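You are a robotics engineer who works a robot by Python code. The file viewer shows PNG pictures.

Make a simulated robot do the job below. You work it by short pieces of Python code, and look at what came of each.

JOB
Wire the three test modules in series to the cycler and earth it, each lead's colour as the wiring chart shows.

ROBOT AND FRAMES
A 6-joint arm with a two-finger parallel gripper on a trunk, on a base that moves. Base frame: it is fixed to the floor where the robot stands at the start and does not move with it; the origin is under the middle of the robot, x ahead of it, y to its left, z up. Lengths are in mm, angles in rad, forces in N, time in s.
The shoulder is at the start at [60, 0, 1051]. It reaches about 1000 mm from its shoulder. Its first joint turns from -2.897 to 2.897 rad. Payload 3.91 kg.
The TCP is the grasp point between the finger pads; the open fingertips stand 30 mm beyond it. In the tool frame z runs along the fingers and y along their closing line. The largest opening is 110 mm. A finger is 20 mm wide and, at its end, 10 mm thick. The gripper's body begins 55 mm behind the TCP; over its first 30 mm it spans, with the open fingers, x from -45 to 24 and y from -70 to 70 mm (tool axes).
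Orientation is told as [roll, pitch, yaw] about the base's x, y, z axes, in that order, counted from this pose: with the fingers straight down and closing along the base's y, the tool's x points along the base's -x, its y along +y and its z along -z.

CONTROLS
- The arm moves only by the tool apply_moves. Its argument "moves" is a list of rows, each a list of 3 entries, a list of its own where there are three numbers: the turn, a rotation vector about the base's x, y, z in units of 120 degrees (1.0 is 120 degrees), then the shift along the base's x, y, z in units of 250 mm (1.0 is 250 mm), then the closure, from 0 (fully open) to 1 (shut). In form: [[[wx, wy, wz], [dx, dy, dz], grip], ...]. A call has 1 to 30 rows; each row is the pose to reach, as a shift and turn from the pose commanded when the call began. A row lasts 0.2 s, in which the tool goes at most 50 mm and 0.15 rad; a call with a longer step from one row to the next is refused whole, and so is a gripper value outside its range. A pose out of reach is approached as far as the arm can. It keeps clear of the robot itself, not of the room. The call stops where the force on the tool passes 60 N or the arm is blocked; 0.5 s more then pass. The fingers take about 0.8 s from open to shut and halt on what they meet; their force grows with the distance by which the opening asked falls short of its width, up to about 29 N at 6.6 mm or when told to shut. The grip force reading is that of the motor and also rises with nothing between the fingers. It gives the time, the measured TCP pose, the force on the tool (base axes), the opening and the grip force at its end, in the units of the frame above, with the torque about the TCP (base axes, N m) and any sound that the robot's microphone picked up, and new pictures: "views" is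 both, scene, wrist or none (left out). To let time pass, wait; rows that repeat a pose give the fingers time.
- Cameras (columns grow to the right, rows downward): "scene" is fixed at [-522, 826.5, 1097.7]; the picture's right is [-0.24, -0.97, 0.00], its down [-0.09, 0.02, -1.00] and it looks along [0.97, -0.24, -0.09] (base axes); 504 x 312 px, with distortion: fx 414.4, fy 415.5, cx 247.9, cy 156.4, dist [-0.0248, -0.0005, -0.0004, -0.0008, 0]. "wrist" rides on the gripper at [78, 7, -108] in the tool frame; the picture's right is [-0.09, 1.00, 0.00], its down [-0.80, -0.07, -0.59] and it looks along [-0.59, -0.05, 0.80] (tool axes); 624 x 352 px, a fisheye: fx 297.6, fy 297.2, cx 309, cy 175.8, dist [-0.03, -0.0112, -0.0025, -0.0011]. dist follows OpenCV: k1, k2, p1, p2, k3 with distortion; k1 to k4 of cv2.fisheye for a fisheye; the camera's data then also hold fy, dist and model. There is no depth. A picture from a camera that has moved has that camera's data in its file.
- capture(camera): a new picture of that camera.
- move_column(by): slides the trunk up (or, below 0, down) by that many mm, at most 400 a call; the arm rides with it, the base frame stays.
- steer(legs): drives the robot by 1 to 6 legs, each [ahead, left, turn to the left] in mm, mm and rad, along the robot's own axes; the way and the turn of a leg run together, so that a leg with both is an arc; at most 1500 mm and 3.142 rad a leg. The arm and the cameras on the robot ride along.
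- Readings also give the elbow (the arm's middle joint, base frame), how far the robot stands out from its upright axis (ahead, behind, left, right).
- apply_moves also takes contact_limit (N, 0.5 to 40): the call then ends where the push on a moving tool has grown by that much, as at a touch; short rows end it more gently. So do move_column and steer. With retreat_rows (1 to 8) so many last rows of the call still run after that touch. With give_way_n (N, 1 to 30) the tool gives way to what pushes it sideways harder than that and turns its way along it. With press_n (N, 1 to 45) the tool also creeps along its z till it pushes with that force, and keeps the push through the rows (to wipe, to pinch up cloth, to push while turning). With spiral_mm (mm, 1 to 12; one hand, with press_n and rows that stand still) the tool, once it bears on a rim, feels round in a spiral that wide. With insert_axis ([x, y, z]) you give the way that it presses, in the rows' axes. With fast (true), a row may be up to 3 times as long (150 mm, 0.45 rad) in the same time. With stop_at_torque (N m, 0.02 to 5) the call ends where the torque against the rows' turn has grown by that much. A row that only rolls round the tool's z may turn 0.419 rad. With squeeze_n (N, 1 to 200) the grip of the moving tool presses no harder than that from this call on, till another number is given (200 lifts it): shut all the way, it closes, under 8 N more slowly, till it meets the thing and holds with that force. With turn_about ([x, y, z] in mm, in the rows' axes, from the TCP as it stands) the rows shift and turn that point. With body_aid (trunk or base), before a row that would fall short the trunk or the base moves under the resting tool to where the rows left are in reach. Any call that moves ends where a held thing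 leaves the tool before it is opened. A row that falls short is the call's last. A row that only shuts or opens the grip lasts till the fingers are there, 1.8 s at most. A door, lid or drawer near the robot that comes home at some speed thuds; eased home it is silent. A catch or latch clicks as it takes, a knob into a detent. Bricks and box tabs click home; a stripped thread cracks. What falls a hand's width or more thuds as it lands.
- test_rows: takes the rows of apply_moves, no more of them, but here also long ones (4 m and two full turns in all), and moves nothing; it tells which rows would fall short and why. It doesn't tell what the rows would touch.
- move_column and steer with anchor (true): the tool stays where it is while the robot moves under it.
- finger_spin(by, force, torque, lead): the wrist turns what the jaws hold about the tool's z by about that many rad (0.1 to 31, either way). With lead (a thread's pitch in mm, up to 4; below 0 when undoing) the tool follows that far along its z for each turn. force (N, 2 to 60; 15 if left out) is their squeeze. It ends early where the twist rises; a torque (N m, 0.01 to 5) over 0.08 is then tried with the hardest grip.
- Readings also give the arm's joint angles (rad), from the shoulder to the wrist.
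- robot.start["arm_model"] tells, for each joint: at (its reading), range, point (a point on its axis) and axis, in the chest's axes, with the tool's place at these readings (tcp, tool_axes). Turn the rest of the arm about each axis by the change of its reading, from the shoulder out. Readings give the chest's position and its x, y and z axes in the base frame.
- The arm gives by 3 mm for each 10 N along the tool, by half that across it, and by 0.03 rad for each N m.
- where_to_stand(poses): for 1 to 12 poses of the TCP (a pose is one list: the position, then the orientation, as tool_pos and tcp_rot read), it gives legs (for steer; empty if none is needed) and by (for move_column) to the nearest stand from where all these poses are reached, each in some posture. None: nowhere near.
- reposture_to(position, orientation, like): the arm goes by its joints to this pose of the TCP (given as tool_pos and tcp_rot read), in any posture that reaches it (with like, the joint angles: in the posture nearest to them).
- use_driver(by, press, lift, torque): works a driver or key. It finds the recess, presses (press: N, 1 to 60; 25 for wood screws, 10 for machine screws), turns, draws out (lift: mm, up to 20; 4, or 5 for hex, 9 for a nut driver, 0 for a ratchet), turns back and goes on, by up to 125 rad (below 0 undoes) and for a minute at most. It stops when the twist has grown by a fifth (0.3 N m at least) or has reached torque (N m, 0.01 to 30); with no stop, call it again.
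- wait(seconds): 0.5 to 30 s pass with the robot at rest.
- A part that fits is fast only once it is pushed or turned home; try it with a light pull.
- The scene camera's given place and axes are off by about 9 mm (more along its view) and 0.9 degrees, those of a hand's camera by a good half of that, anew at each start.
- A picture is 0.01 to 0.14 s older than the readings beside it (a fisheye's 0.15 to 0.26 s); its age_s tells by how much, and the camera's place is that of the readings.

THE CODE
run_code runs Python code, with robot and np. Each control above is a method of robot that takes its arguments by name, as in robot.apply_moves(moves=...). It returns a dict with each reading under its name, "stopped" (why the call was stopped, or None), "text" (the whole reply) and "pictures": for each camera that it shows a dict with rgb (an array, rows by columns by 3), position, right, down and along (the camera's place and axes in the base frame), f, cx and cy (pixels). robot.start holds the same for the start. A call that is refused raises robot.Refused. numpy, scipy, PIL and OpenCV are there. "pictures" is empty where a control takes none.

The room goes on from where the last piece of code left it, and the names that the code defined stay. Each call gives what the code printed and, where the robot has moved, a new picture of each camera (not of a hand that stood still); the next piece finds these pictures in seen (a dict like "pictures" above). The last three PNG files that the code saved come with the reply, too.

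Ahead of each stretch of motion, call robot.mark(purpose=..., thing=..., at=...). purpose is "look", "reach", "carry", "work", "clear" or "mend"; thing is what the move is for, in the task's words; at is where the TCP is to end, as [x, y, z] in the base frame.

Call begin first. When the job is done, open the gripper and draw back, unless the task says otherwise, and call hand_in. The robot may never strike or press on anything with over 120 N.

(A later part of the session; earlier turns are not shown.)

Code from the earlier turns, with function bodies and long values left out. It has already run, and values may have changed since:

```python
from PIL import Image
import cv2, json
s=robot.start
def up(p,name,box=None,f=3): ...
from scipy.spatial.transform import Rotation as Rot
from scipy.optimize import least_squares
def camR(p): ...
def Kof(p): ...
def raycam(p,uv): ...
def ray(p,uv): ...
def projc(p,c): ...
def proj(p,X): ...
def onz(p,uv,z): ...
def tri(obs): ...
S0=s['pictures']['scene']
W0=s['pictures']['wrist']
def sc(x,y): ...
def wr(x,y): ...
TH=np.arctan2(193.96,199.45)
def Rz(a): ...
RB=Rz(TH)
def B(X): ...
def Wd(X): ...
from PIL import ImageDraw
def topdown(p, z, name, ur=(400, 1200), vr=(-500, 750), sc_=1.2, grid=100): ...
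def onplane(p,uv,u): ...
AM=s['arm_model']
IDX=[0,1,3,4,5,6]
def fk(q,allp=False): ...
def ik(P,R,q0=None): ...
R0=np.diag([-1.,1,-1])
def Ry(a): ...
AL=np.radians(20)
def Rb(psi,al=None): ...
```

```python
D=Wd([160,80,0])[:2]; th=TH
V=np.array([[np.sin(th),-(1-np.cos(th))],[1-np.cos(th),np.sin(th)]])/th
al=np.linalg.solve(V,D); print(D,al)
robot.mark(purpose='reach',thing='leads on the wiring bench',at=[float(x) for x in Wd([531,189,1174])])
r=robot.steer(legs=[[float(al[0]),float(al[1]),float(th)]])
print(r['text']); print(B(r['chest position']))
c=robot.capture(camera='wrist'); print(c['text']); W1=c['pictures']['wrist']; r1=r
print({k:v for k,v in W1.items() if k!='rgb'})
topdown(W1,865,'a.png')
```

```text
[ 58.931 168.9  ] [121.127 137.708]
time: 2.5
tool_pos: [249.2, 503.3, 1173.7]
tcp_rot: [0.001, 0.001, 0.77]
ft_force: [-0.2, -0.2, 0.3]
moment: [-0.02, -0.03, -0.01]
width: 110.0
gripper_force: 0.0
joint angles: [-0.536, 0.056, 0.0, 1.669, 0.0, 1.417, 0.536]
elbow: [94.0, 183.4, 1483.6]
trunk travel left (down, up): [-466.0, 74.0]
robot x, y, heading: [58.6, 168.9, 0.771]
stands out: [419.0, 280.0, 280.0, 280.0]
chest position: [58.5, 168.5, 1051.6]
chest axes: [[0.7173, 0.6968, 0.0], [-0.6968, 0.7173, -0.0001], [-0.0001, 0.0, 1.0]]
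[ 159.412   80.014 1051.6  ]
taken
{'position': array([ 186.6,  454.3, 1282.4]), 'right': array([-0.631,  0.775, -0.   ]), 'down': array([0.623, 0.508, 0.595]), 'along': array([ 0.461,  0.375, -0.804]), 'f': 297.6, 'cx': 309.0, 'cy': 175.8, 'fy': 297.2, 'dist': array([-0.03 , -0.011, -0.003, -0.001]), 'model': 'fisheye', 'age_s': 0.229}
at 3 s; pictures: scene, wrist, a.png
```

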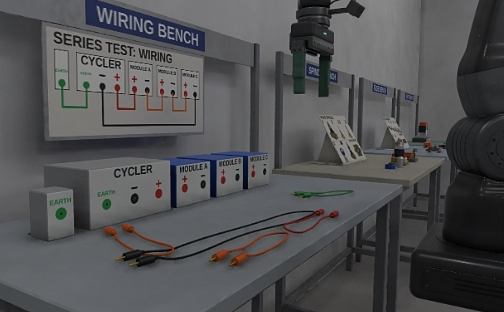

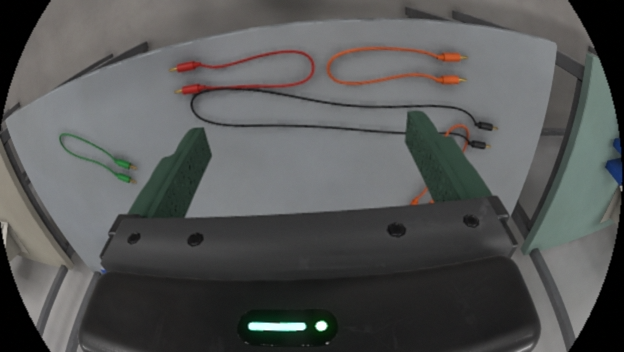

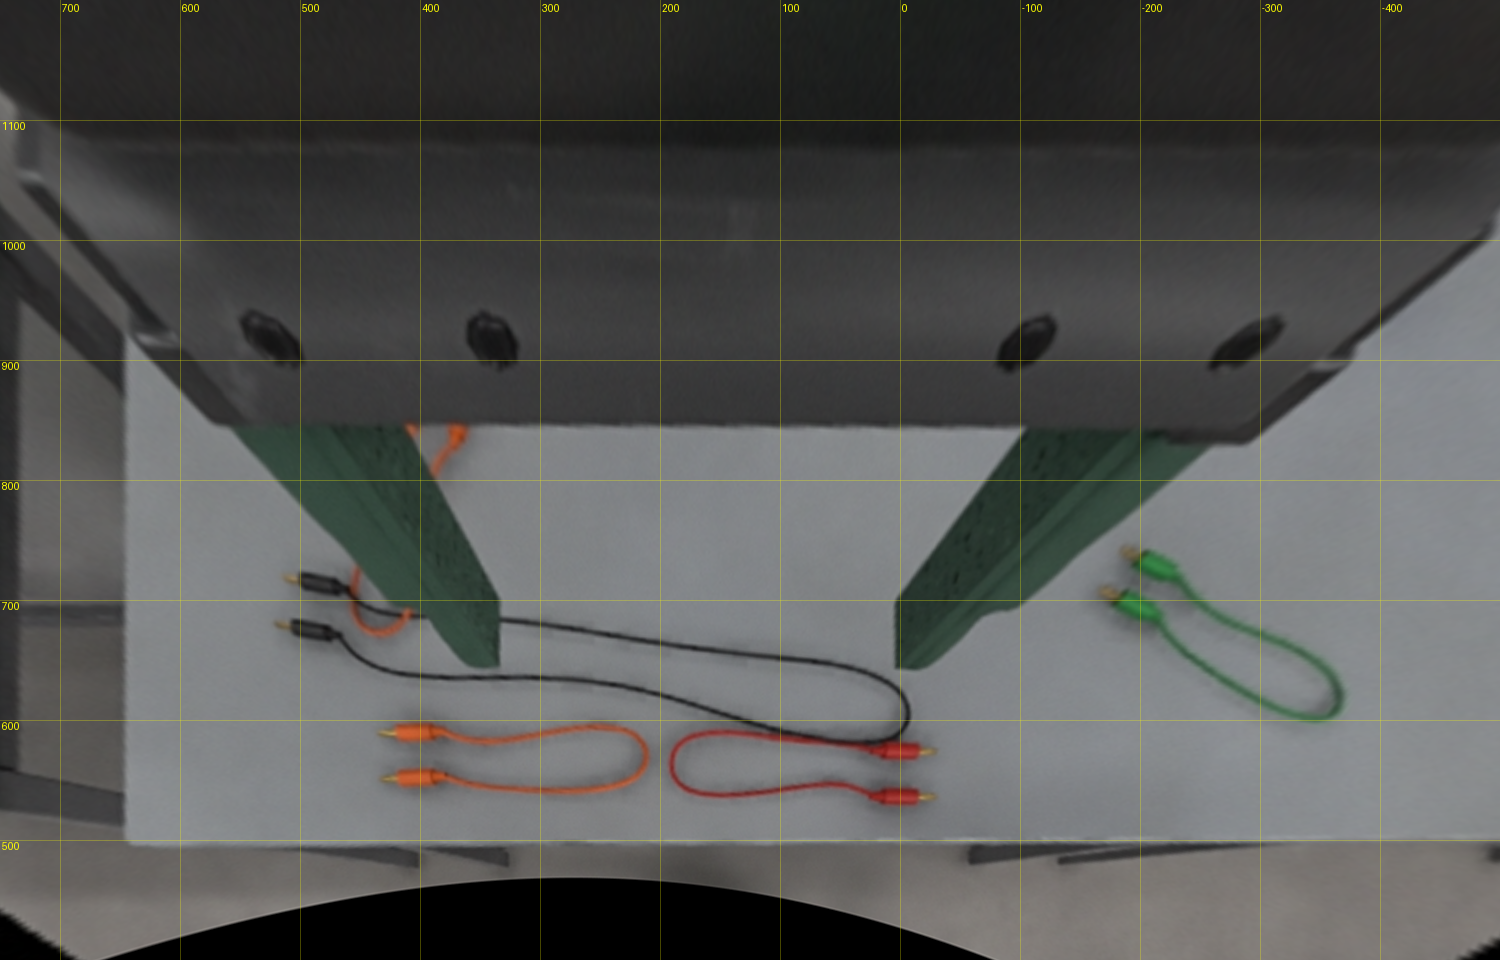

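```python
up(W1,'a.png',(420,105,510,165),14)
S1=seen['scene']
up(np.clip(np.asarray(S1['rgb'])*1.8,0,255),'b.png',(110,230,190,275),16)
def Rof(r): return Rot.from_euler('xyz',r['tcp_rot']).as_matrix()@R0
for r_,w in [(s,W0),(r1,W1)]:
    R=Rof(r_); print(R.T@(w['position']-r_['tool_pos'])); print((R.T@camR(w)).T)
    for c_ in [(10,-55,30),(-10,-55,30),(10,55,30),(-10,55,30)]:
        print(c_,proj(w,R@c_+r_['tool_pos']))
print(np.abs(np.asarray(seen['wrist']['rgb']).astype(float)-W1['rgb']).mean())
np.set_printoptions(precision=4); print(W1['right'],W1['along']); np.set_printoptions(precision=3)
```

```text
[  79.593    7.28  -108.   ]
[[-0.089  0.996  0.002]
 [-0.801 -0.071 -0.595]
 [-0.593 -0.055  0.804]]
(10, -55, 30) [207.897 135.845]
(-10, -55, 30) [216.78  165.553]
(10, 55, 30) [410.387 119.901]
(-10, 55, 30) [407.424 151.496]
[  79.16     8.509 -108.612]
[[-0.086  0.996  0.001]
 [-0.801 -0.069 -0.595]
 [-0.593 -0.052  0.803]]
(10, -55, 30) [205.474 134.548]
(-10, -55, 30) [214.324 164.221]
(10, 55, 30) [407.474 118.901]
(-10, 55, 30) [404.599 150.533]
4.455899135586636
[-0.6315  0.7753 -0.0003] [ 0.461   0.3752 -0.8041]
at 3 s; pictures: a.png, b.png
```

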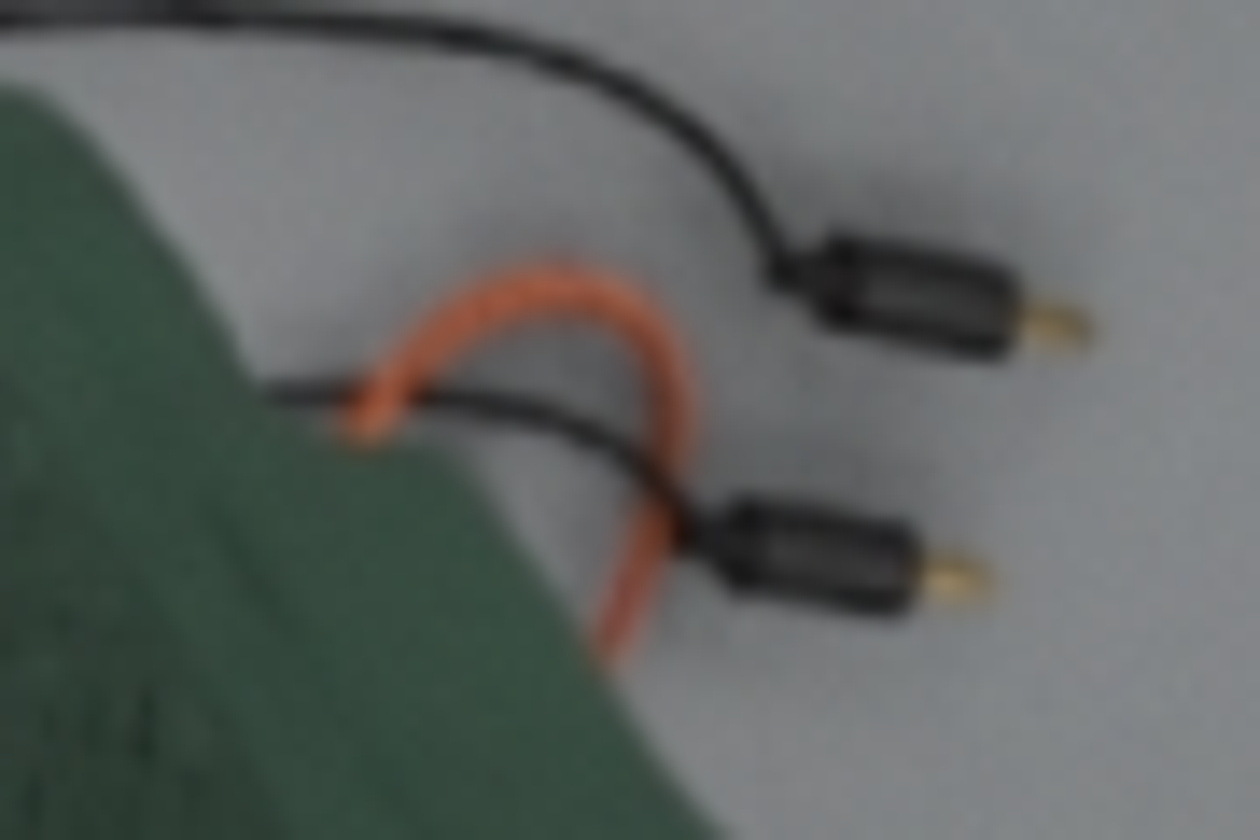

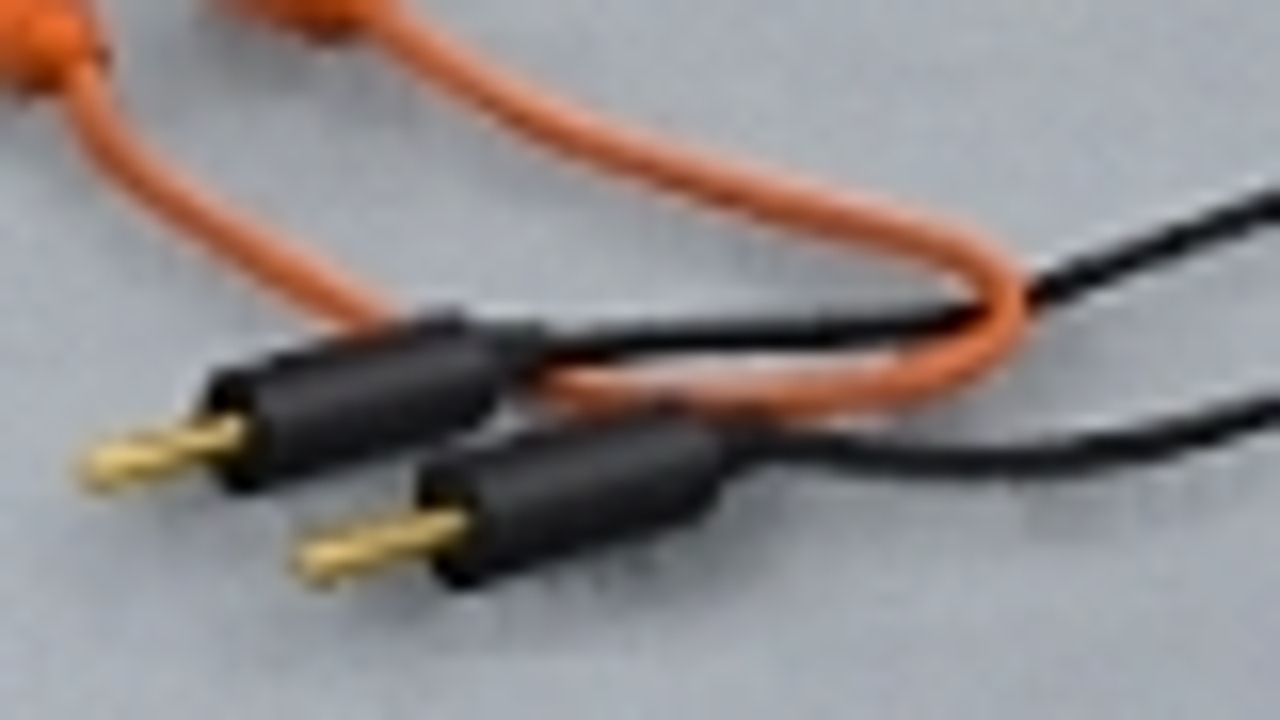

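```python
from scipy.interpolate import CubicSpline, PchipInterpolator
import pickle
FR=[]   # frames: dict(r=readings, w=wrist picture, s=scene picture, cmd=(P,R))
def rd(r): return {k:v for k,v in r.items() if k not in('pictures',)}
FR.append(dict(r=rd(s),w=W0,s=S0,cmd=None)); FR.append(dict(r=rd(r1),w=W1,s=S1,cmd=None))
# commanded state in the bench frame: position, heading, tilt, closure
CMD=dict(P=B(r1['tool_pos'])*.5+.5*(np.array([160,80,1050])+AM['tcp']),psi=0.,al=0.,g=0.)
print(CMD,B(r1['tool_pos']))
def gof(w): return 1-w/110
def rows_from(states):
    R_0=Rb(CMD['psi'],CMD['al']); out=[]
    for st in states:
        rv=Wd(Rot.from_matrix(Rb(st[3],st[4])@R_0.T).as_rotvec())/np.radians(120)
        out.append([[float(x) for x in rv],[float(x) for x in Wd(st[:3]-CMD['P'])/250],float(np.clip(st[5],0,1))])
    return out
def cur(): return np.r_[CMD['P'],CMD['psi'],CMD['al'],CMD['g']]
def plan(wps,v=42,w=.13,nmin=2,ramp=2.5):
    A=np.array([cur()]+[np.array(x,float) for x in wps])
    def seglen(A): 
        d=np.diff(A,axis=0); return np.maximum(np.maximum(np.linalg.norm(d[:,:3],axis=1)/v,np.hypot(d[:,3],d[:,4])/w),1e-6)
    t=np.r_[0,np.cumsum(seglen(A)**.75)]
    f=PchipInterpolator(t,A); tt=np.linspace(0,t[-1],800); Q=f(tt)
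    L=np.r_[0,np.cumsum(seglen(Q))]
    n=nmin
    while True:
        k=np.arange(n)+.5; sp=np.minimum(1,np.minimum(k+.3,n-k+.3)/ramp)
        if sp.sum()>=L[-1]: break
        n+=1
    c_=np.cumsum(sp)/sp.sum()*L[-1]
    S=f(np.interp(c_,L,tt)); S[-1]=A[-1]
    return S
def brief(r):
    R=RB.T@Rof(r); e=Rot.from_matrix(R@R0).as_euler('ZYX')
    print('t',r['time'],'pos',B(r['tool_pos']).round(1),'cmd',CMD['P'].round(1),'psi,al,roll',np.round([e[0],-e[1],e[2]],3),'F',B(r['ft_force']).round(1),'M',B(r['moment']).round(2),'w',r['width'],'gf',r['gripper_force'],'q',r['joint angles'],'stop',r['stopped'])
    ex={k:v for k,v in r.items() if k not in s}
    if ex: print('   ',ex)
def run(S,views='both',**kw):
    S=np.array(S,float)
    for i in range(0,len(S),30):
        ch=S[i:i+30]; last=i+30>=len(S)
        k=dict(kw); 
        if last and views: k['views']=views
        r=robot.apply_moves(moves=rows_from(ch),**k)
        e=ch[-1]; CMD.update(P=e[:3].copy(),psi=e[3],al=e[4],g=e[5])
        brief(r)
        if r['stopped']: break
    if r['pictures'].get('wrist') is not None:
        FR.append(dict(r=rd(r),w=r['pictures']['wrist'],s=r['pictures'].get('scene'),cmd=cur())); print('frame',len(FR)-1)
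    global LAST; LAST=r
    return r
def test(S): print(robot.test_rows(moves=rows_from(S[:30]))['text'])
def mark(p,t,P): robot.mark(purpose=p,thing=t,at=[round(float(x),1) for x in Wd(P[:3])])
S=plan([[715,300,1060,-.25,AL*.9,gof(60)]]); print(len(S)); test(S)
mark('reach','orange lead, first plug',[846,362,892])
r=run(S)
```

```text
{'P': array([ 529.769,  187.541, 1173.15 ]), 'psi': 0.0, 'al': 0.0, 'g': 0.0} [ 529.539  187.083 1173.7  ]
8
every row is in reach
t 5.2 pos [ 714.7  299.7 1060.9] cmd [ 715.  300. 1060.] psi,al,roll [-0.247  0.309 -0.001] F [0.5 0.1 0.8] M [ 0.01 -0.01 -0.01] w 60.0 gf 0.0 q [-0.623, 0.546, 0.0, 1.485, -0.295, 0.927, 1.026] stop None
    {"joints allow a turn about the tool's z of": [1.92, -4.014]}
frame 2
at 5 s; pictures: scene, wrist
```

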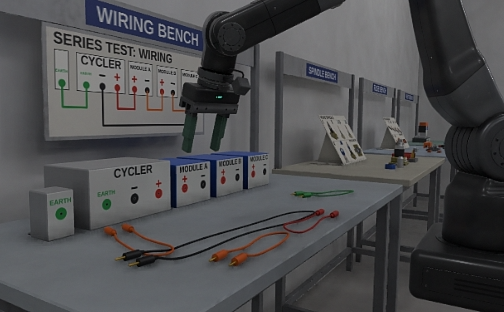

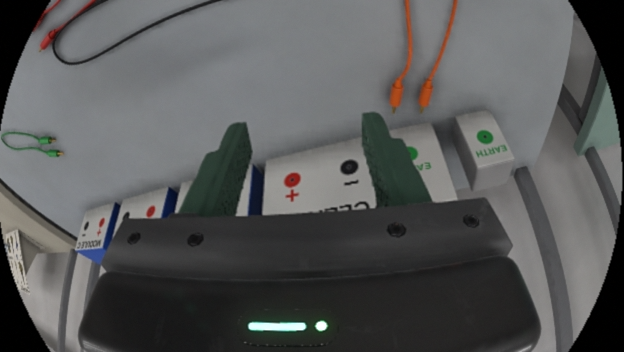

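```python
def snap(n=4):
    ws=[robot.capture(camera='wrist')['pictures']['wrist'] for i in range(n)]
    ss=[robot.capture(camera='scene')['pictures']['scene'] for i in range(2)]
    w=dict(ws[-1]); w['rgb']=np.mean([np.asarray(x['rgb'],float) for x in ws],0)
    s_=dict(ss[-1]); s_['rgb']=np.mean([np.asarray(x['rgb'],float) for x in ss],0)
    return w,s_,ws
import time; t0=time.time()
w,s_,ws=snap(); print(time.time()-t0)
print([np.abs(np.asarray(x['rgb'],float)-ws[0]['rgb']).mean() for x in ws],[x['position'] for x in ws],FR[2]['w']['position'],seen['wrist']['position'])
FR[2]['w']=w;FR[2]['s']=s_
up(w,'a.png',None,2.5)
topdown(w,871,'b.png',(780,960),(280,520),5,20)
R=Rof(r); print(R.T@(w['position']-r['tool_pos'])); print((R.T@camR(w)).T)
print(r['text'])
```

```text
1.7948124408721924
[np.float64(0.0), np.float64(2.563843057983683), np.float64(1.5847765515734267), np.float64(7.479028566919192)] [array([ 206.3,  665.9, 1140.5]), array([ 206.3,  665.9, 1140.5]), array([ 206.3,  665.9, 1140.5]), array([ 206.3,  665.9, 1140.5])] [ 206.3  665.9 1140.5] [ 206.3  665.9 1140.5]
[  78.381    7.608 -108.586]
[[-0.088  0.996 -0.002]
 [-0.8   -0.072 -0.595]
 [-0.593 -0.051  0.804]]
time: 5.2
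tool_pos: [303.4, 713.1, 1060.9]
tcp_rot: [-0.001, -0.309, 0.524]
ft_force: [0.3, 0.4, 0.8]
moment: [0.02, 0.0, -0.01]
width: 60.0
gripper_force: 0.0
joint angles: [-0.623, 0.546, 0.0, 1.485, -0.295, 0.927, 1.026]
elbow: [132.7, 390.7, 1446.1]
joints allow a turn about the tool's z of: [1.92, -4.014]
trunk travel left (down, up): [-466.0, 74.0]
robot x, y, heading: [58.7, 168.9, 0.771]
stands out: [583.0, 280.0, 341.0, 280.0]
chest position: [59.2, 169.4, 1051.2]
chest axes: [[0.7174, 0.6966, -0.0008], [-0.6966, 0.7174, -0.0008], [0.0, 0.0011, 1.0]]
at 5 s; pictures: a.png, b.png
```

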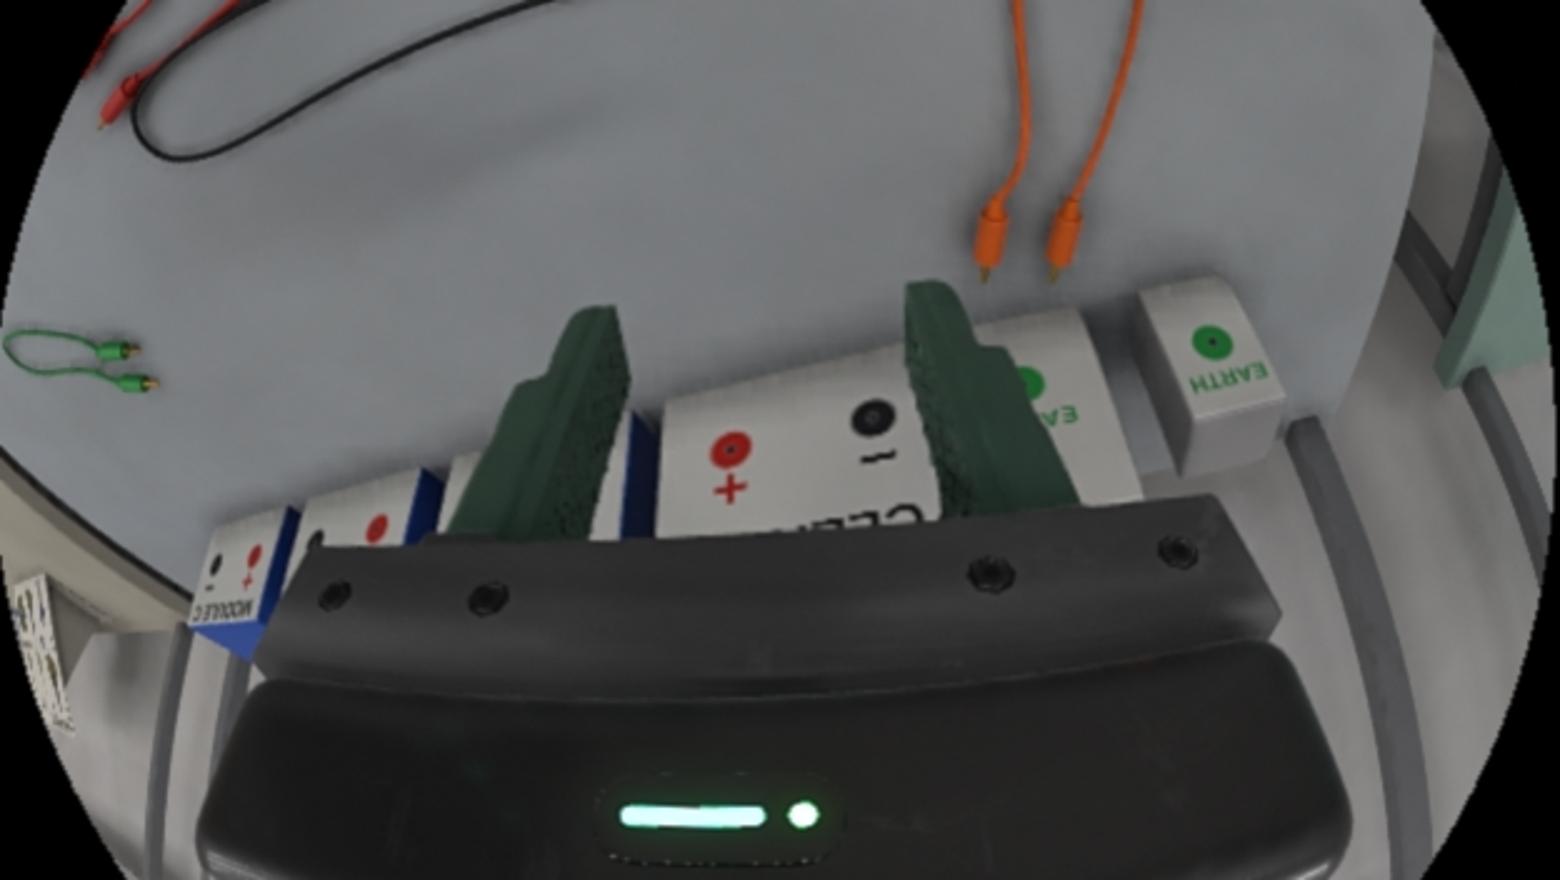

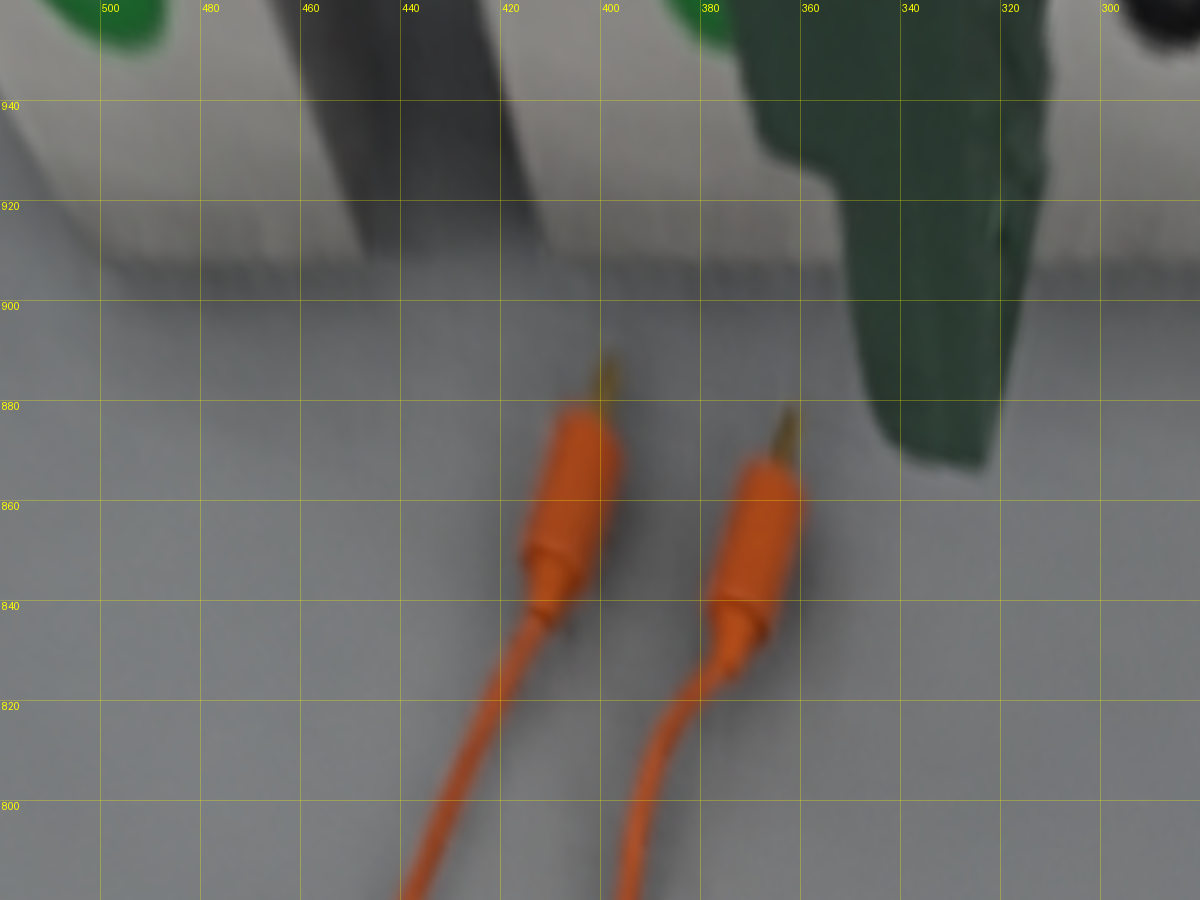

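```python
def go(wps,**kw):
    pk={k:kw.pop(k) for k in ('v','w','nmin','ramp') if k in kw}
    r=run(plan(wps,**pk),**kw)
    if r['pictures'].get('wrist') is not None:
        w,s_,_=snap(3); FR[-1]['w']=w; FR[-1]['s']=s_
    return r
r=go([[832,373,957,-.24,AL,gof(29)]])
w=FR[-1]['w']
up(w,'a.png',None,2.5)
topdown(w,871,'b.png',(780,960),(280,520),5,20)
```

```text
t 7.5 pos [832.  372.1 956.5] cmd [832. 373. 957.] psi,al,roll [-0.243  0.347  0.   ] F [-0.4  0.3  0.6] M [ 0.01  0.01 -0.01] w 27.6 gf 0.1 q [-0.614, 0.937, 0.0, 1.126, -0.342, 0.873, 1.051] stop None
    {"joints allow a turn about the tool's z of": [1.92, -4.014]}
frame 3
at 7 s; pictures: scene, wrist, a.png, b.png
```

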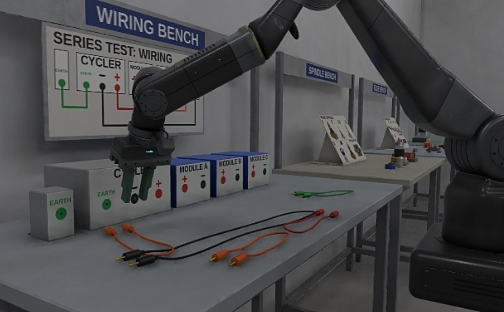

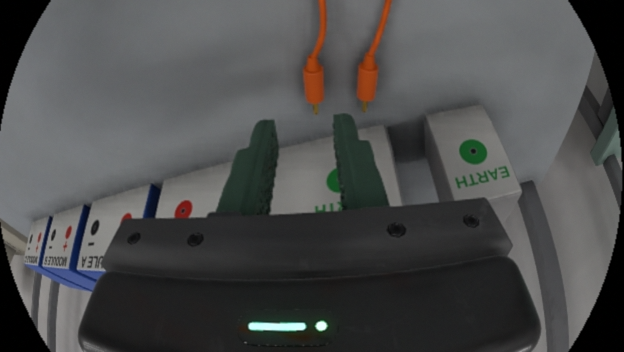

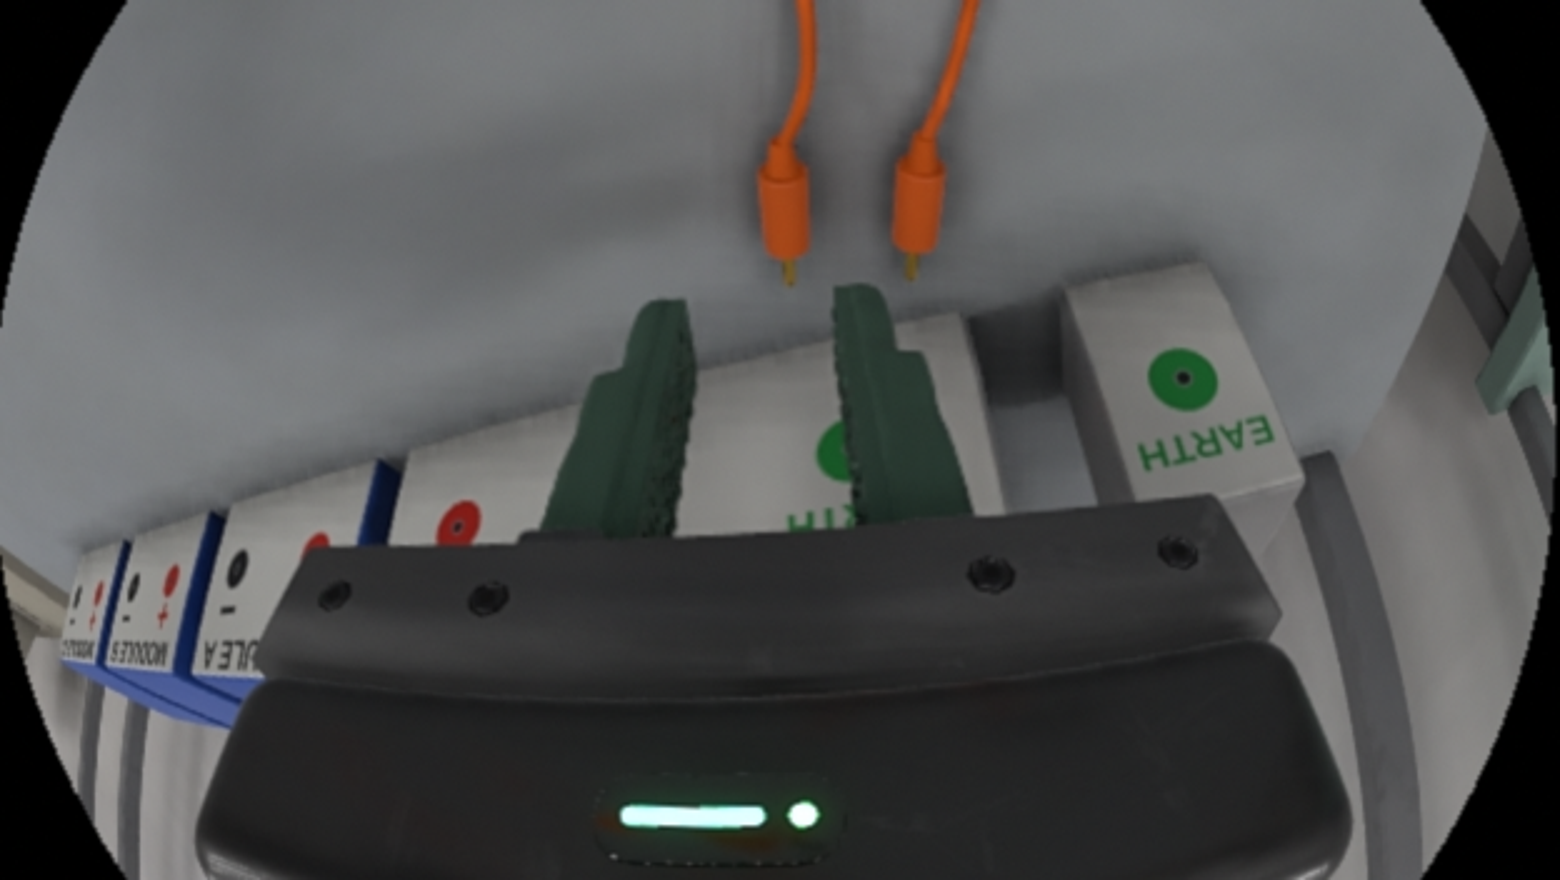

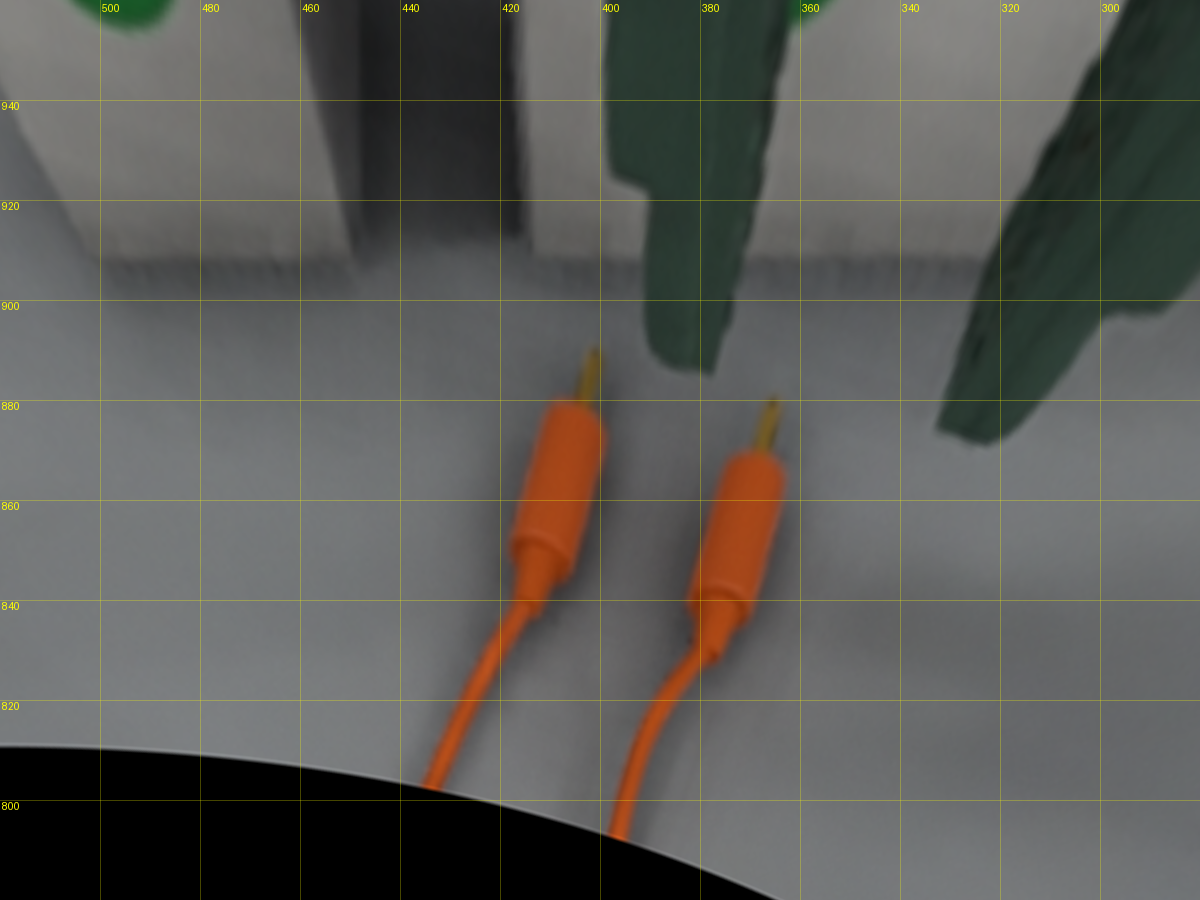

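```python
def crop(p,box,f=8,gain=1.,marks=None,ticks=10):
    a=np.clip(np.asarray(p['rgb'],float)*gain,0,255).astype(np.uint8)
    im=Image.fromarray(a).crop(box); im=im.resize((int(im.width*f),int(im.height*f)),Image.BICUBIC)
    d=ImageDraw.Draw(im,'RGBA')
    if ticks:
        for x in range((box[0]//ticks+1)*ticks,box[2],ticks):
            X=(x-box[0]+.5)*f; d.line([(X,0),(X,8)],fill=(255,255,0)); d.text((X+2,8),str(x),fill=(255,255,0))
        for y in range((box[1]//ticks+1)*ticks,box[3],ticks):
            Y=(y-box[1]+.5)*f; d.line([(0,Y),(8,Y)],fill=(255,255,0)); d.text((10,Y-5),str(y),fill=(255,255,0))
    if marks is not None:
        for m in marks:
            X=(m[0]-box[0]+.5)*f;Y=(m[1]-box[1]+.5)*f; d.ellipse([X-1.5,Y-1.5,X+1.5,Y+1.5],fill=(0,255,255))
    return im
def tile(ims,cols):
    w=max(i.width for i in ims);h=max(i.height for i in ims)
    o=Image.new('RGB',(w*cols,h*((len(ims)+cols-1)//cols)))
    for k,i in enumerate(ims): o.paste(i,((k%cols)*w,(k//cols)*h))
    return o
FC={1:[(203.5,127),(211.3,155.5),(407.2,111.3),(404.6,141)],2:[(245.6,122),(252,152),(361.5,113.3),(361.6,143.5)],3:[(273.8,119.4),(278,149),(333,114.6),(334.5,144.8)]}
ims=[]
for k,cs in FC.items():
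    for j in (0,2):
        x,y=cs[j]; ims.append(crop(FR[k]['w'],(int(x)-20,int(y)-8,int(x)+20,int(y)+45),12,1.7,cs))
tile(ims,3).save('a.png')
```

```text
at 7 s; pictures: a.png
```

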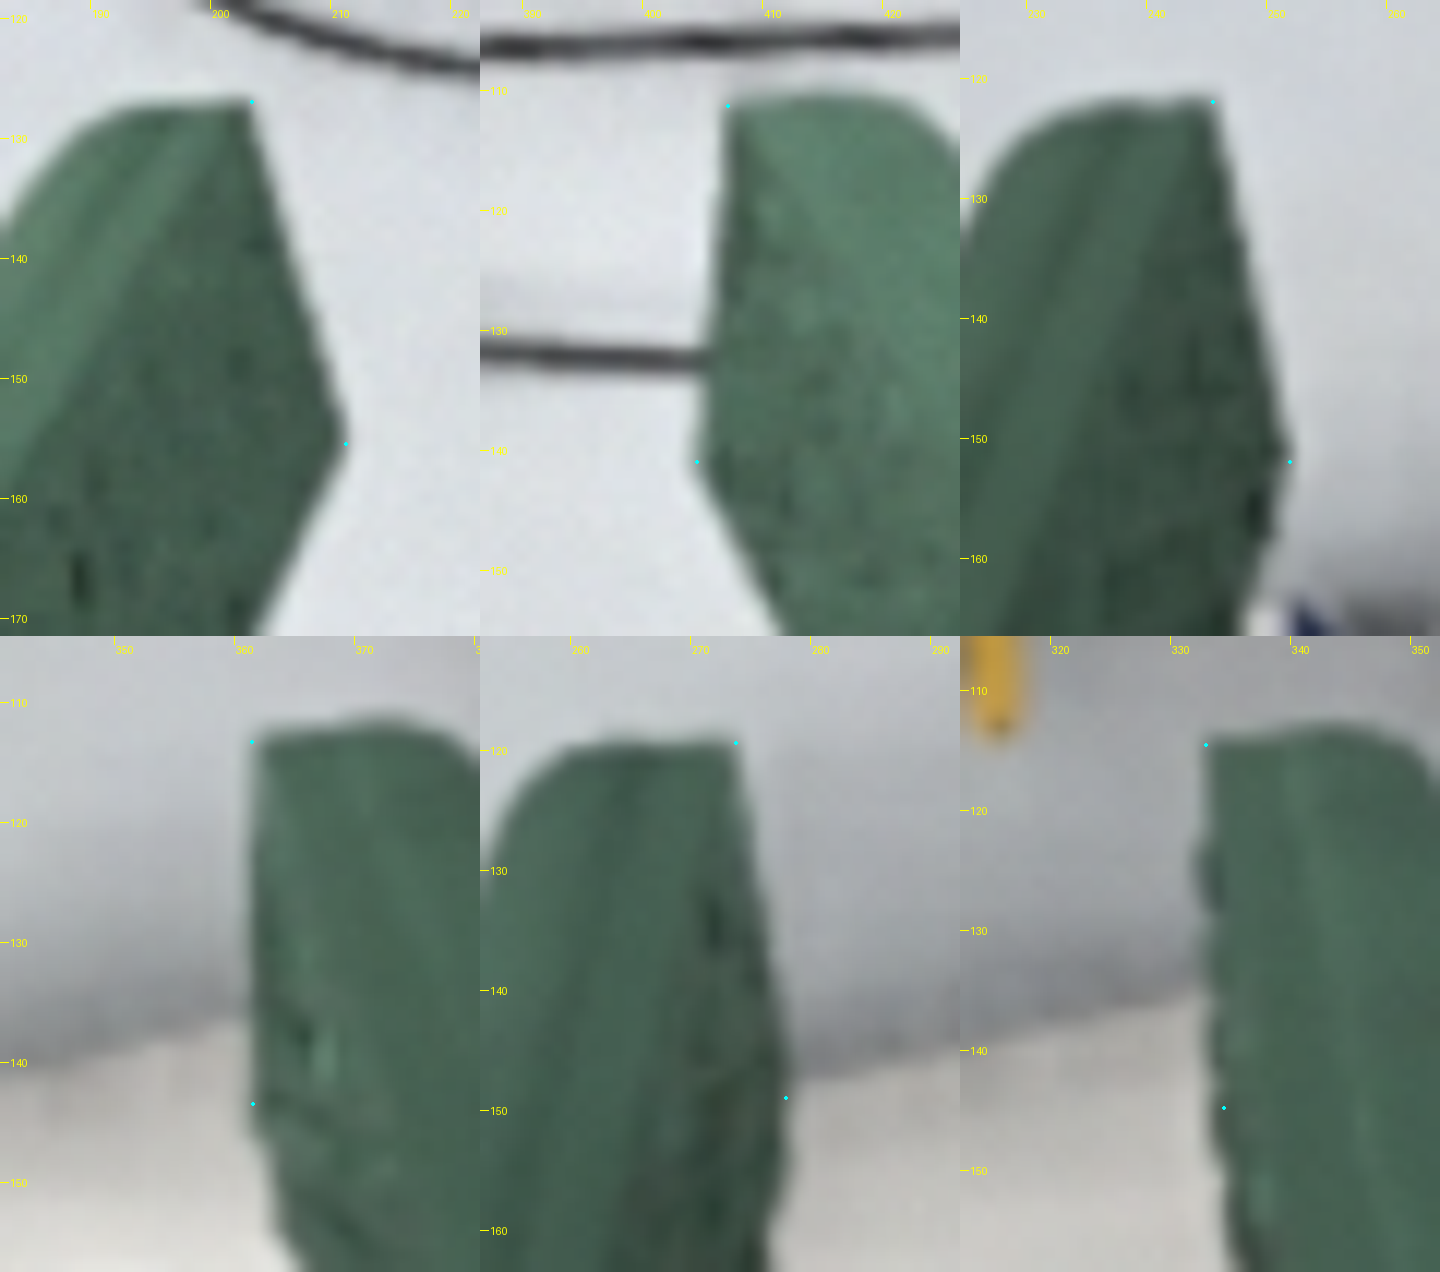

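```python
from scipy.ndimage import map_coordinates, gaussian_filter1d
from scipy.spatial import ConvexHull
def toB(p):
    q=dict(p)
    for k in('position','right','down','along'): q[k]=B(p[k])
    return q
def setcam(p,P,R):
    q=dict(p);q['position']=P;q['right']=R[:,0];q['down']=R[:,1];q['along']=R[:,2];return q
def samp(p,uv):
    uv=np.asarray(uv); a=np.asarray(p['rgb'],np.float32); sh=uv.shape[:-1]; u2=uv.reshape(-1,2)
    x0,y0=np.maximum(np.floor(u2.min(0)).astype(int)-4,0); x1,y1=np.ceil(u2.max(0)).astype(int)+5
    a=a[y0:y1,x0:x1]
    return np.stack([map_coordinates(a[...,c],[u2[:,1]-y0,u2[:,0]-x0],order=3,mode='nearest') for c in range(3)],-1).reshape(*sh,3)
def edges(p,pts,nrm,rng=3.,wts=None):
    t=np.arange(-rng-.6,rng+.61,.1); c=samp(p,pts[:,None]+nrm[:,None]*t[None,:,None])
    g=gaussian_filter1d(c,4,axis=1,order=1,mode='nearest')*10
    m=np.linalg.norm(g,axis=2) if wts is None else g@np.array(wts,float)
    m=m[:,6:-6];t=t[6:-6]; i=m.argmax(1); ok=(i>0)&(i<len(t)-1)
    return pts+nrm*t[i][:,None], m.max(1)*ok
SN=['E','cE','c-','c+','A+','A-','B+','B-','C+','C-']
SK={n:np.array([918,v,910.]) for n,v in zip(SN,[477,370,290,210,112,32,-66,-146,-244,-324])}
SR=12.
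def fitsock(p,X,rng=4.,fixr=None,mask=None):
    X=X.copy(); R_=SR; a=np.linspace(0,2*np.pi,48,endpoint=False); cs=np.c_[0*a,np.cos(a),np.sin(a)]
    for it in range(4):
        pts=proj(p,X+R_*cs); tg=np.roll(pts,-1,0)-np.roll(pts,1,0); n=np.c_[tg[:,1],-tg[:,0]]; n/=np.linalg.norm(n,axis=1)[:,None]
        if np.mean(np.sum(n*(pts-pts.mean(0)),1))<0:n=-n
        e,m=edges(p,pts,n,rng if it<2 else 1.5,(1,1,1)); ok=m>.4*np.percentile(m,75)
        if mask is not None: ok&=mask(pts)
        if ok.sum()<8: return None
        o,d=ray(p,e[ok]); Q=(o+d*((X[0]-o[0])/d[:,0])[:,None])[:,1:]
        f=least_squares(lambda x:np.linalg.norm(Q-x[:2],axis=1)-(fixr or x[2]),[X[1],X[2],R_],loss='cauchy',f_scale=.3)
        X[1:]=f.x[:2]; R_=fixr or f.x[2]
    return X,R_,np.median(np.abs(f.fun)),ok.sum(),proj(p,X),e[ok]
def onu(p,uv,u):
    o,d=ray(p,uv); return o+d*(u-o[0])/d[0]
OBS=[]  # (frame or 's', name, uv, sigma)
init={0:{'c+':wr(1511,342),'A+':wr(1458,405),'A-':wr(1407,458),'B+':wr(1334,524)},
 2:{'E':wr(1212,342),'c-':wr(873,418),'c+':wr(731,450),'B+':wr(377,528),'C+':wr(254,556),'C-':wr(216,565)},
 3:{'E':wr(1183,379),'c+':wr(458,526),'A-':wr(237,569),'B+':wr(171,581),'B-':wr(133,587),'C+':wr(98,593),'C-':wr(77,597)},
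 's':{n:sc(*a) for n,a in [('E',(183,640)),('cE',(319,612)),('c-',(403,595)),('c+',(476,580)),('A+',(554,564)),('A-',(610,552)),('B+',(670,540)),('B-',(712,531)),('C+',(760,522)),('C-',(794,515))]}}
for k,dd in init.items():
    p=toB(FR[2]['s'] if k=='s' else FR[k]['w'])
    for n,uv in dd.items():
        o=fitsock(p,onu(p,uv,918),2.)
        print(k,n,o[0],round(o[1],2),round(o[2],2),o[3],(o[4]-uv).round(2))
        OBS.append((k,n,o[4],.25))
```

```text
0 c+ [918.    209.482 908.532] 11.35 0.01 48 [-0.11 -0.35]
0 A+ [918.    110.025 908.457] 11.35 0.01 48 [-0.21 -0.1 ]
0 A- [918.     30.494 908.392] 11.35 0.01 48 [-0.2  -0.13]
0 B+ [918.    -68.574 908.119] 11.31 0.01 48 [ 0.   -0.13]
2 E [918.    478.898 908.522] 11.78 0.07 48 [0.07 0.03]
2 c- [918.    289.903 908.224] 11.66 0.14 48 [-0.07 -0.25]
2 c+ [918.    210.685 908.401] 11.72 0.14 48 [-0.31 -0.19]
2 B+ [918.    -63.919 908.226] 11.16 0.2 48 [-0.21  0.16]
2 C+ [ 918.    -238.781  908.358] 10.75 0.03 48 [ 0.02 -0.03]
2 C- [ 918.    -316.187  908.445] 10.86 0.02 48 [-0.15 -0.16]
3 E [918.    479.397 908.656] 11.73 0.09 48 [-0.05 -0.25]
3 c+ [918.    216.575 908.637] 11.47 0.13 34 [-0.1   0.34]
3 A- [918.     44.106 908.869] 10.98 0.01 48 [-0.04 -0.15]
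3 B+ [918.    -50.557 908.762] 10.82 0.2 48 [-0.05 -0.27]
3 B- [ 918.    -126.07   908.994] 10.94 0.34 48 [0.02 0.11]
3 C+ [ 918.    -219.436  909.046] 10.73 0.62 48 [0.11 0.13]
3 C- [ 918.    -293.46   908.497] 12.13 0.79 48 [ 0.13 -0.26]
s E [918.    481.729 918.478] 11.82 0.05 48 [0.02 0.18]
s cE [918.    373.771 917.8  ] 11.77 0.11 48 [0.21 0.24]
s c- [918.    294.737 917.468] 11.77 0.02 48 [0.12 0.14]
s c+ [918.    216.103 917.298] 11.67 0.02 48 [-0.04  0.08]
s A+ [918.    118.369 917.05 ] 11.48 0.23 48 [-0.02 -0.03]
s A- [918.     39.112 916.532] 11.65 0.32 48 [-0.27  0.23]
s B+ [918.    -58.347 916.287] 11.73 0.03 48 [-0.34  0.04]
s B- [ 918.    -136.885  915.769] 11.51 0.01 48 [-0.08  0.15]
s C+ [ 918.    -234.705  915.491] 11.26 0.34 48 [-0.23 -0.18]
s C- [ 918.    -312.627  914.934] 11.25 0.01 48 [-0.22 -0.13]
at 7 s; pictures: none, as the robot has not moved
```

```python
PD=dict(rb=6.5,L=28.,pin=18.,rp=2.,rn=4.,rn2=3.,neck=10.)
def axis_of(psi,pit=0.): return np.array([np.cos(psi)*np.cos(pit),np.sin(psi)*np.cos(pit),np.sin(pit)])
def hullcyl(p,C,ax,s0,s1,r0,r1):
    e1=np.cross(ax,[0.01,0.02,1]);e1/=np.linalg.norm(e1);e2=np.cross(ax,e1);a=np.linspace(0,2*np.pi,32,endpoint=False)
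    c=np.outer(np.cos(a),e1)+np.outer(np.sin(a),e2)
    uv=proj(p,np.r_[C+ax*s0+r0*c,C+ax*s1+r1*c]); h=ConvexHull(uv); return uv[h.vertices],h.equations
def sd(h,pts): return (pts@h[1][:,:2].T+h[1][:,2]).max(1)
def parts(p,C,ax,D=None):
    D=D or PD; L=D['L']/2
    return [hullcyl(p,C,ax,-L,L,D['rb'],D['rb']),hullcyl(p,C,ax,L,L+D['pin'],D['rp'],D['rp']*.7),hullcyl(p,C,ax,-L-D['neck'],-L,D['rn2'],D['rn'])]
def contour(h,step=.8):
    V=np.r_[h[0],h[0][:1]]; l=np.r_[0,np.cumsum(np.linalg.norm(np.diff(V,axis=0),axis=1))]
    t=np.arange(0,l[-1],step); pts=np.c_[np.interp(t,l,V[:,0]),np.interp(t,l,V[:,1])]
    tg=np.roll(pts,-1,0)-np.roll(pts,1,0); n=np.c_[tg[:,1],-tg[:,0]]; return pts,n/np.linalg.norm(n,axis=1)[:,None]
CW=dict(orange=(-1,0,1),red=(-1,.5,.5),green=(.7,-1,.3),black=(.4,.4,.4),gold=(-.5,-.5,1))
def plugedges(p,C,ax,col,rng,mask=None):
    H=parts(p,C,ax); out=[]
    for j in (0,1):
        pts,n=contour(H[j]); ok=np.ones(len(pts),bool)
        for k in range(3):
            if k!=j: ok&=sd(H[k],pts)>1.2
        if mask is not None: ok&=mask(pts)
        if ok.sum()<2: out.append(np.zeros((0,2))); continue
        e,m=edges(p,pts[ok],n[ok],rng,CW[col if j==0 else 'gold']); out.append(e[m>.35*np.percentile(m,75)])
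    return out
def plugres(p,C,ax,E,D=None):
    H=parts(p,C,ax,D); return np.r_[sd(H[0],E[0]),.6*sd(H[1],E[1])]
def fitplug(p,C,psi,col,rng=4.,mask=None,pit=0.):
    x=np.array([C[0],C[1],psi,0.]); z=C[2]
    for it in range(5):
        E=plugedges(p,np.r_[x[:2],z],axis_of(x[2],pit),col,rng if it<3 else 2.,mask)
        f=least_squares(lambda x:plugres(p,np.r_[x[:2],z],axis_of(x[2],pit),E)-x[3]*np.r_[np.ones(len(E[0])),.6*np.ones(len(E[1]))],x,loss='soft_l1',f_scale=.4,x_scale=[1,1,.05,1]); x=f.x
    return np.r_[x[:2],z],x[2],x[3],np.median(np.abs(f.fun)),E
def showplug(p,C,ax,half=40,f=8,gain=1.5):
    c=proj(p,C).astype(int); H=parts(p,C,ax)
    return crop(p,(c[0]-half,c[1]-half,c[0]+half,c[1]+half),f,gain,np.concatenate([contour(h,1.5)[0] for h in H]))
ims=[];PE=[]
PL0={'o2r':(850,371,-.25,'orange',[2,3,'s']),'o2l':(860,408,-.25,'orange',[2,3,'s']),'r1':(536,3,-1.57,'red',[0,1,'s']),'r2':(574,3,-1.57,'red',[0,1,2]),
     'g1':(692,-193,1.1,'green',[1,2]),'g2':(727,-210,1.1,'green',[1,2]),'o1a':(551,401,1.57,'orange',[1,'s']),'o1b':(588,401,1.57,'orange',[1,'s']),'b1':(673,488,1.4,'black',[1,'s']),'b2':(711,481,1.4,'black',[1,'s'])}
for n,(u,v,psi,col,fs) in PL0.items():
    for k in fs:
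        if k=='s': continue
        p=toB(FR[k]['w']); C,ps,off,res,E=fitplug(p,np.array([u,v,870.]),psi,col)
        print(n,k,C,round(ps,3),round(off,2),round(res,2)); ims.append(showplug(p,C,axis_of(ps),35,5)); PE.append((k,n,E))
tile(ims,5).save('a.png')
```

```text
o2r 2 [849.675 369.194 870.   ] -0.269 -0.1 0.17
o2r 3 [851.345 372.795 870.   ] -0.264 -0.1 0.2
o2l 2 [859.598 405.991 870.   ] -0.28 -0.08 0.18
o2l 3 [861.717 408.611 870.   ] -0.264 -0.11 0.2
r1 0 [536.105   4.132 870.   ] -1.584 -0.08 0.12
r1 1 [535.349   4.532 870.   ] -1.582 -0.03 0.15
r2 0 [573.807   2.967 870.   ] -1.613 0.0 0.17
r2 1 [572.959   3.999 870.   ] -1.607 -0.05 0.16
r2 2 [577.945   5.897 870.   ] -1.579 -0.13 0.19
g1 1 [ 691.132 -193.805  870.   ] 1.095 -0.16 0.18
g1 2 [ 697.476 -183.281  870.   ] 1.14 -0.23 0.19
g2 1 [ 724.07  -210.461  870.   ] 1.099 -0.21 0.19
g2 2 [ 728.106 -202.922  870.   ] 1.09 -0.29 0.13
o1a 1 [551.083 399.    870.   ] 1.615 0.0 0.11
o1b 1 [588.392 400.193 870.   ] 1.603 -0.05 0.06
b1 1 [672.053 486.058 870.   ] 1.394 -0.01 0.12
b2 1 [710.295 479.383 870.   ] 1.387 0.04 0.11
at 7 s; pictures: a.png
```

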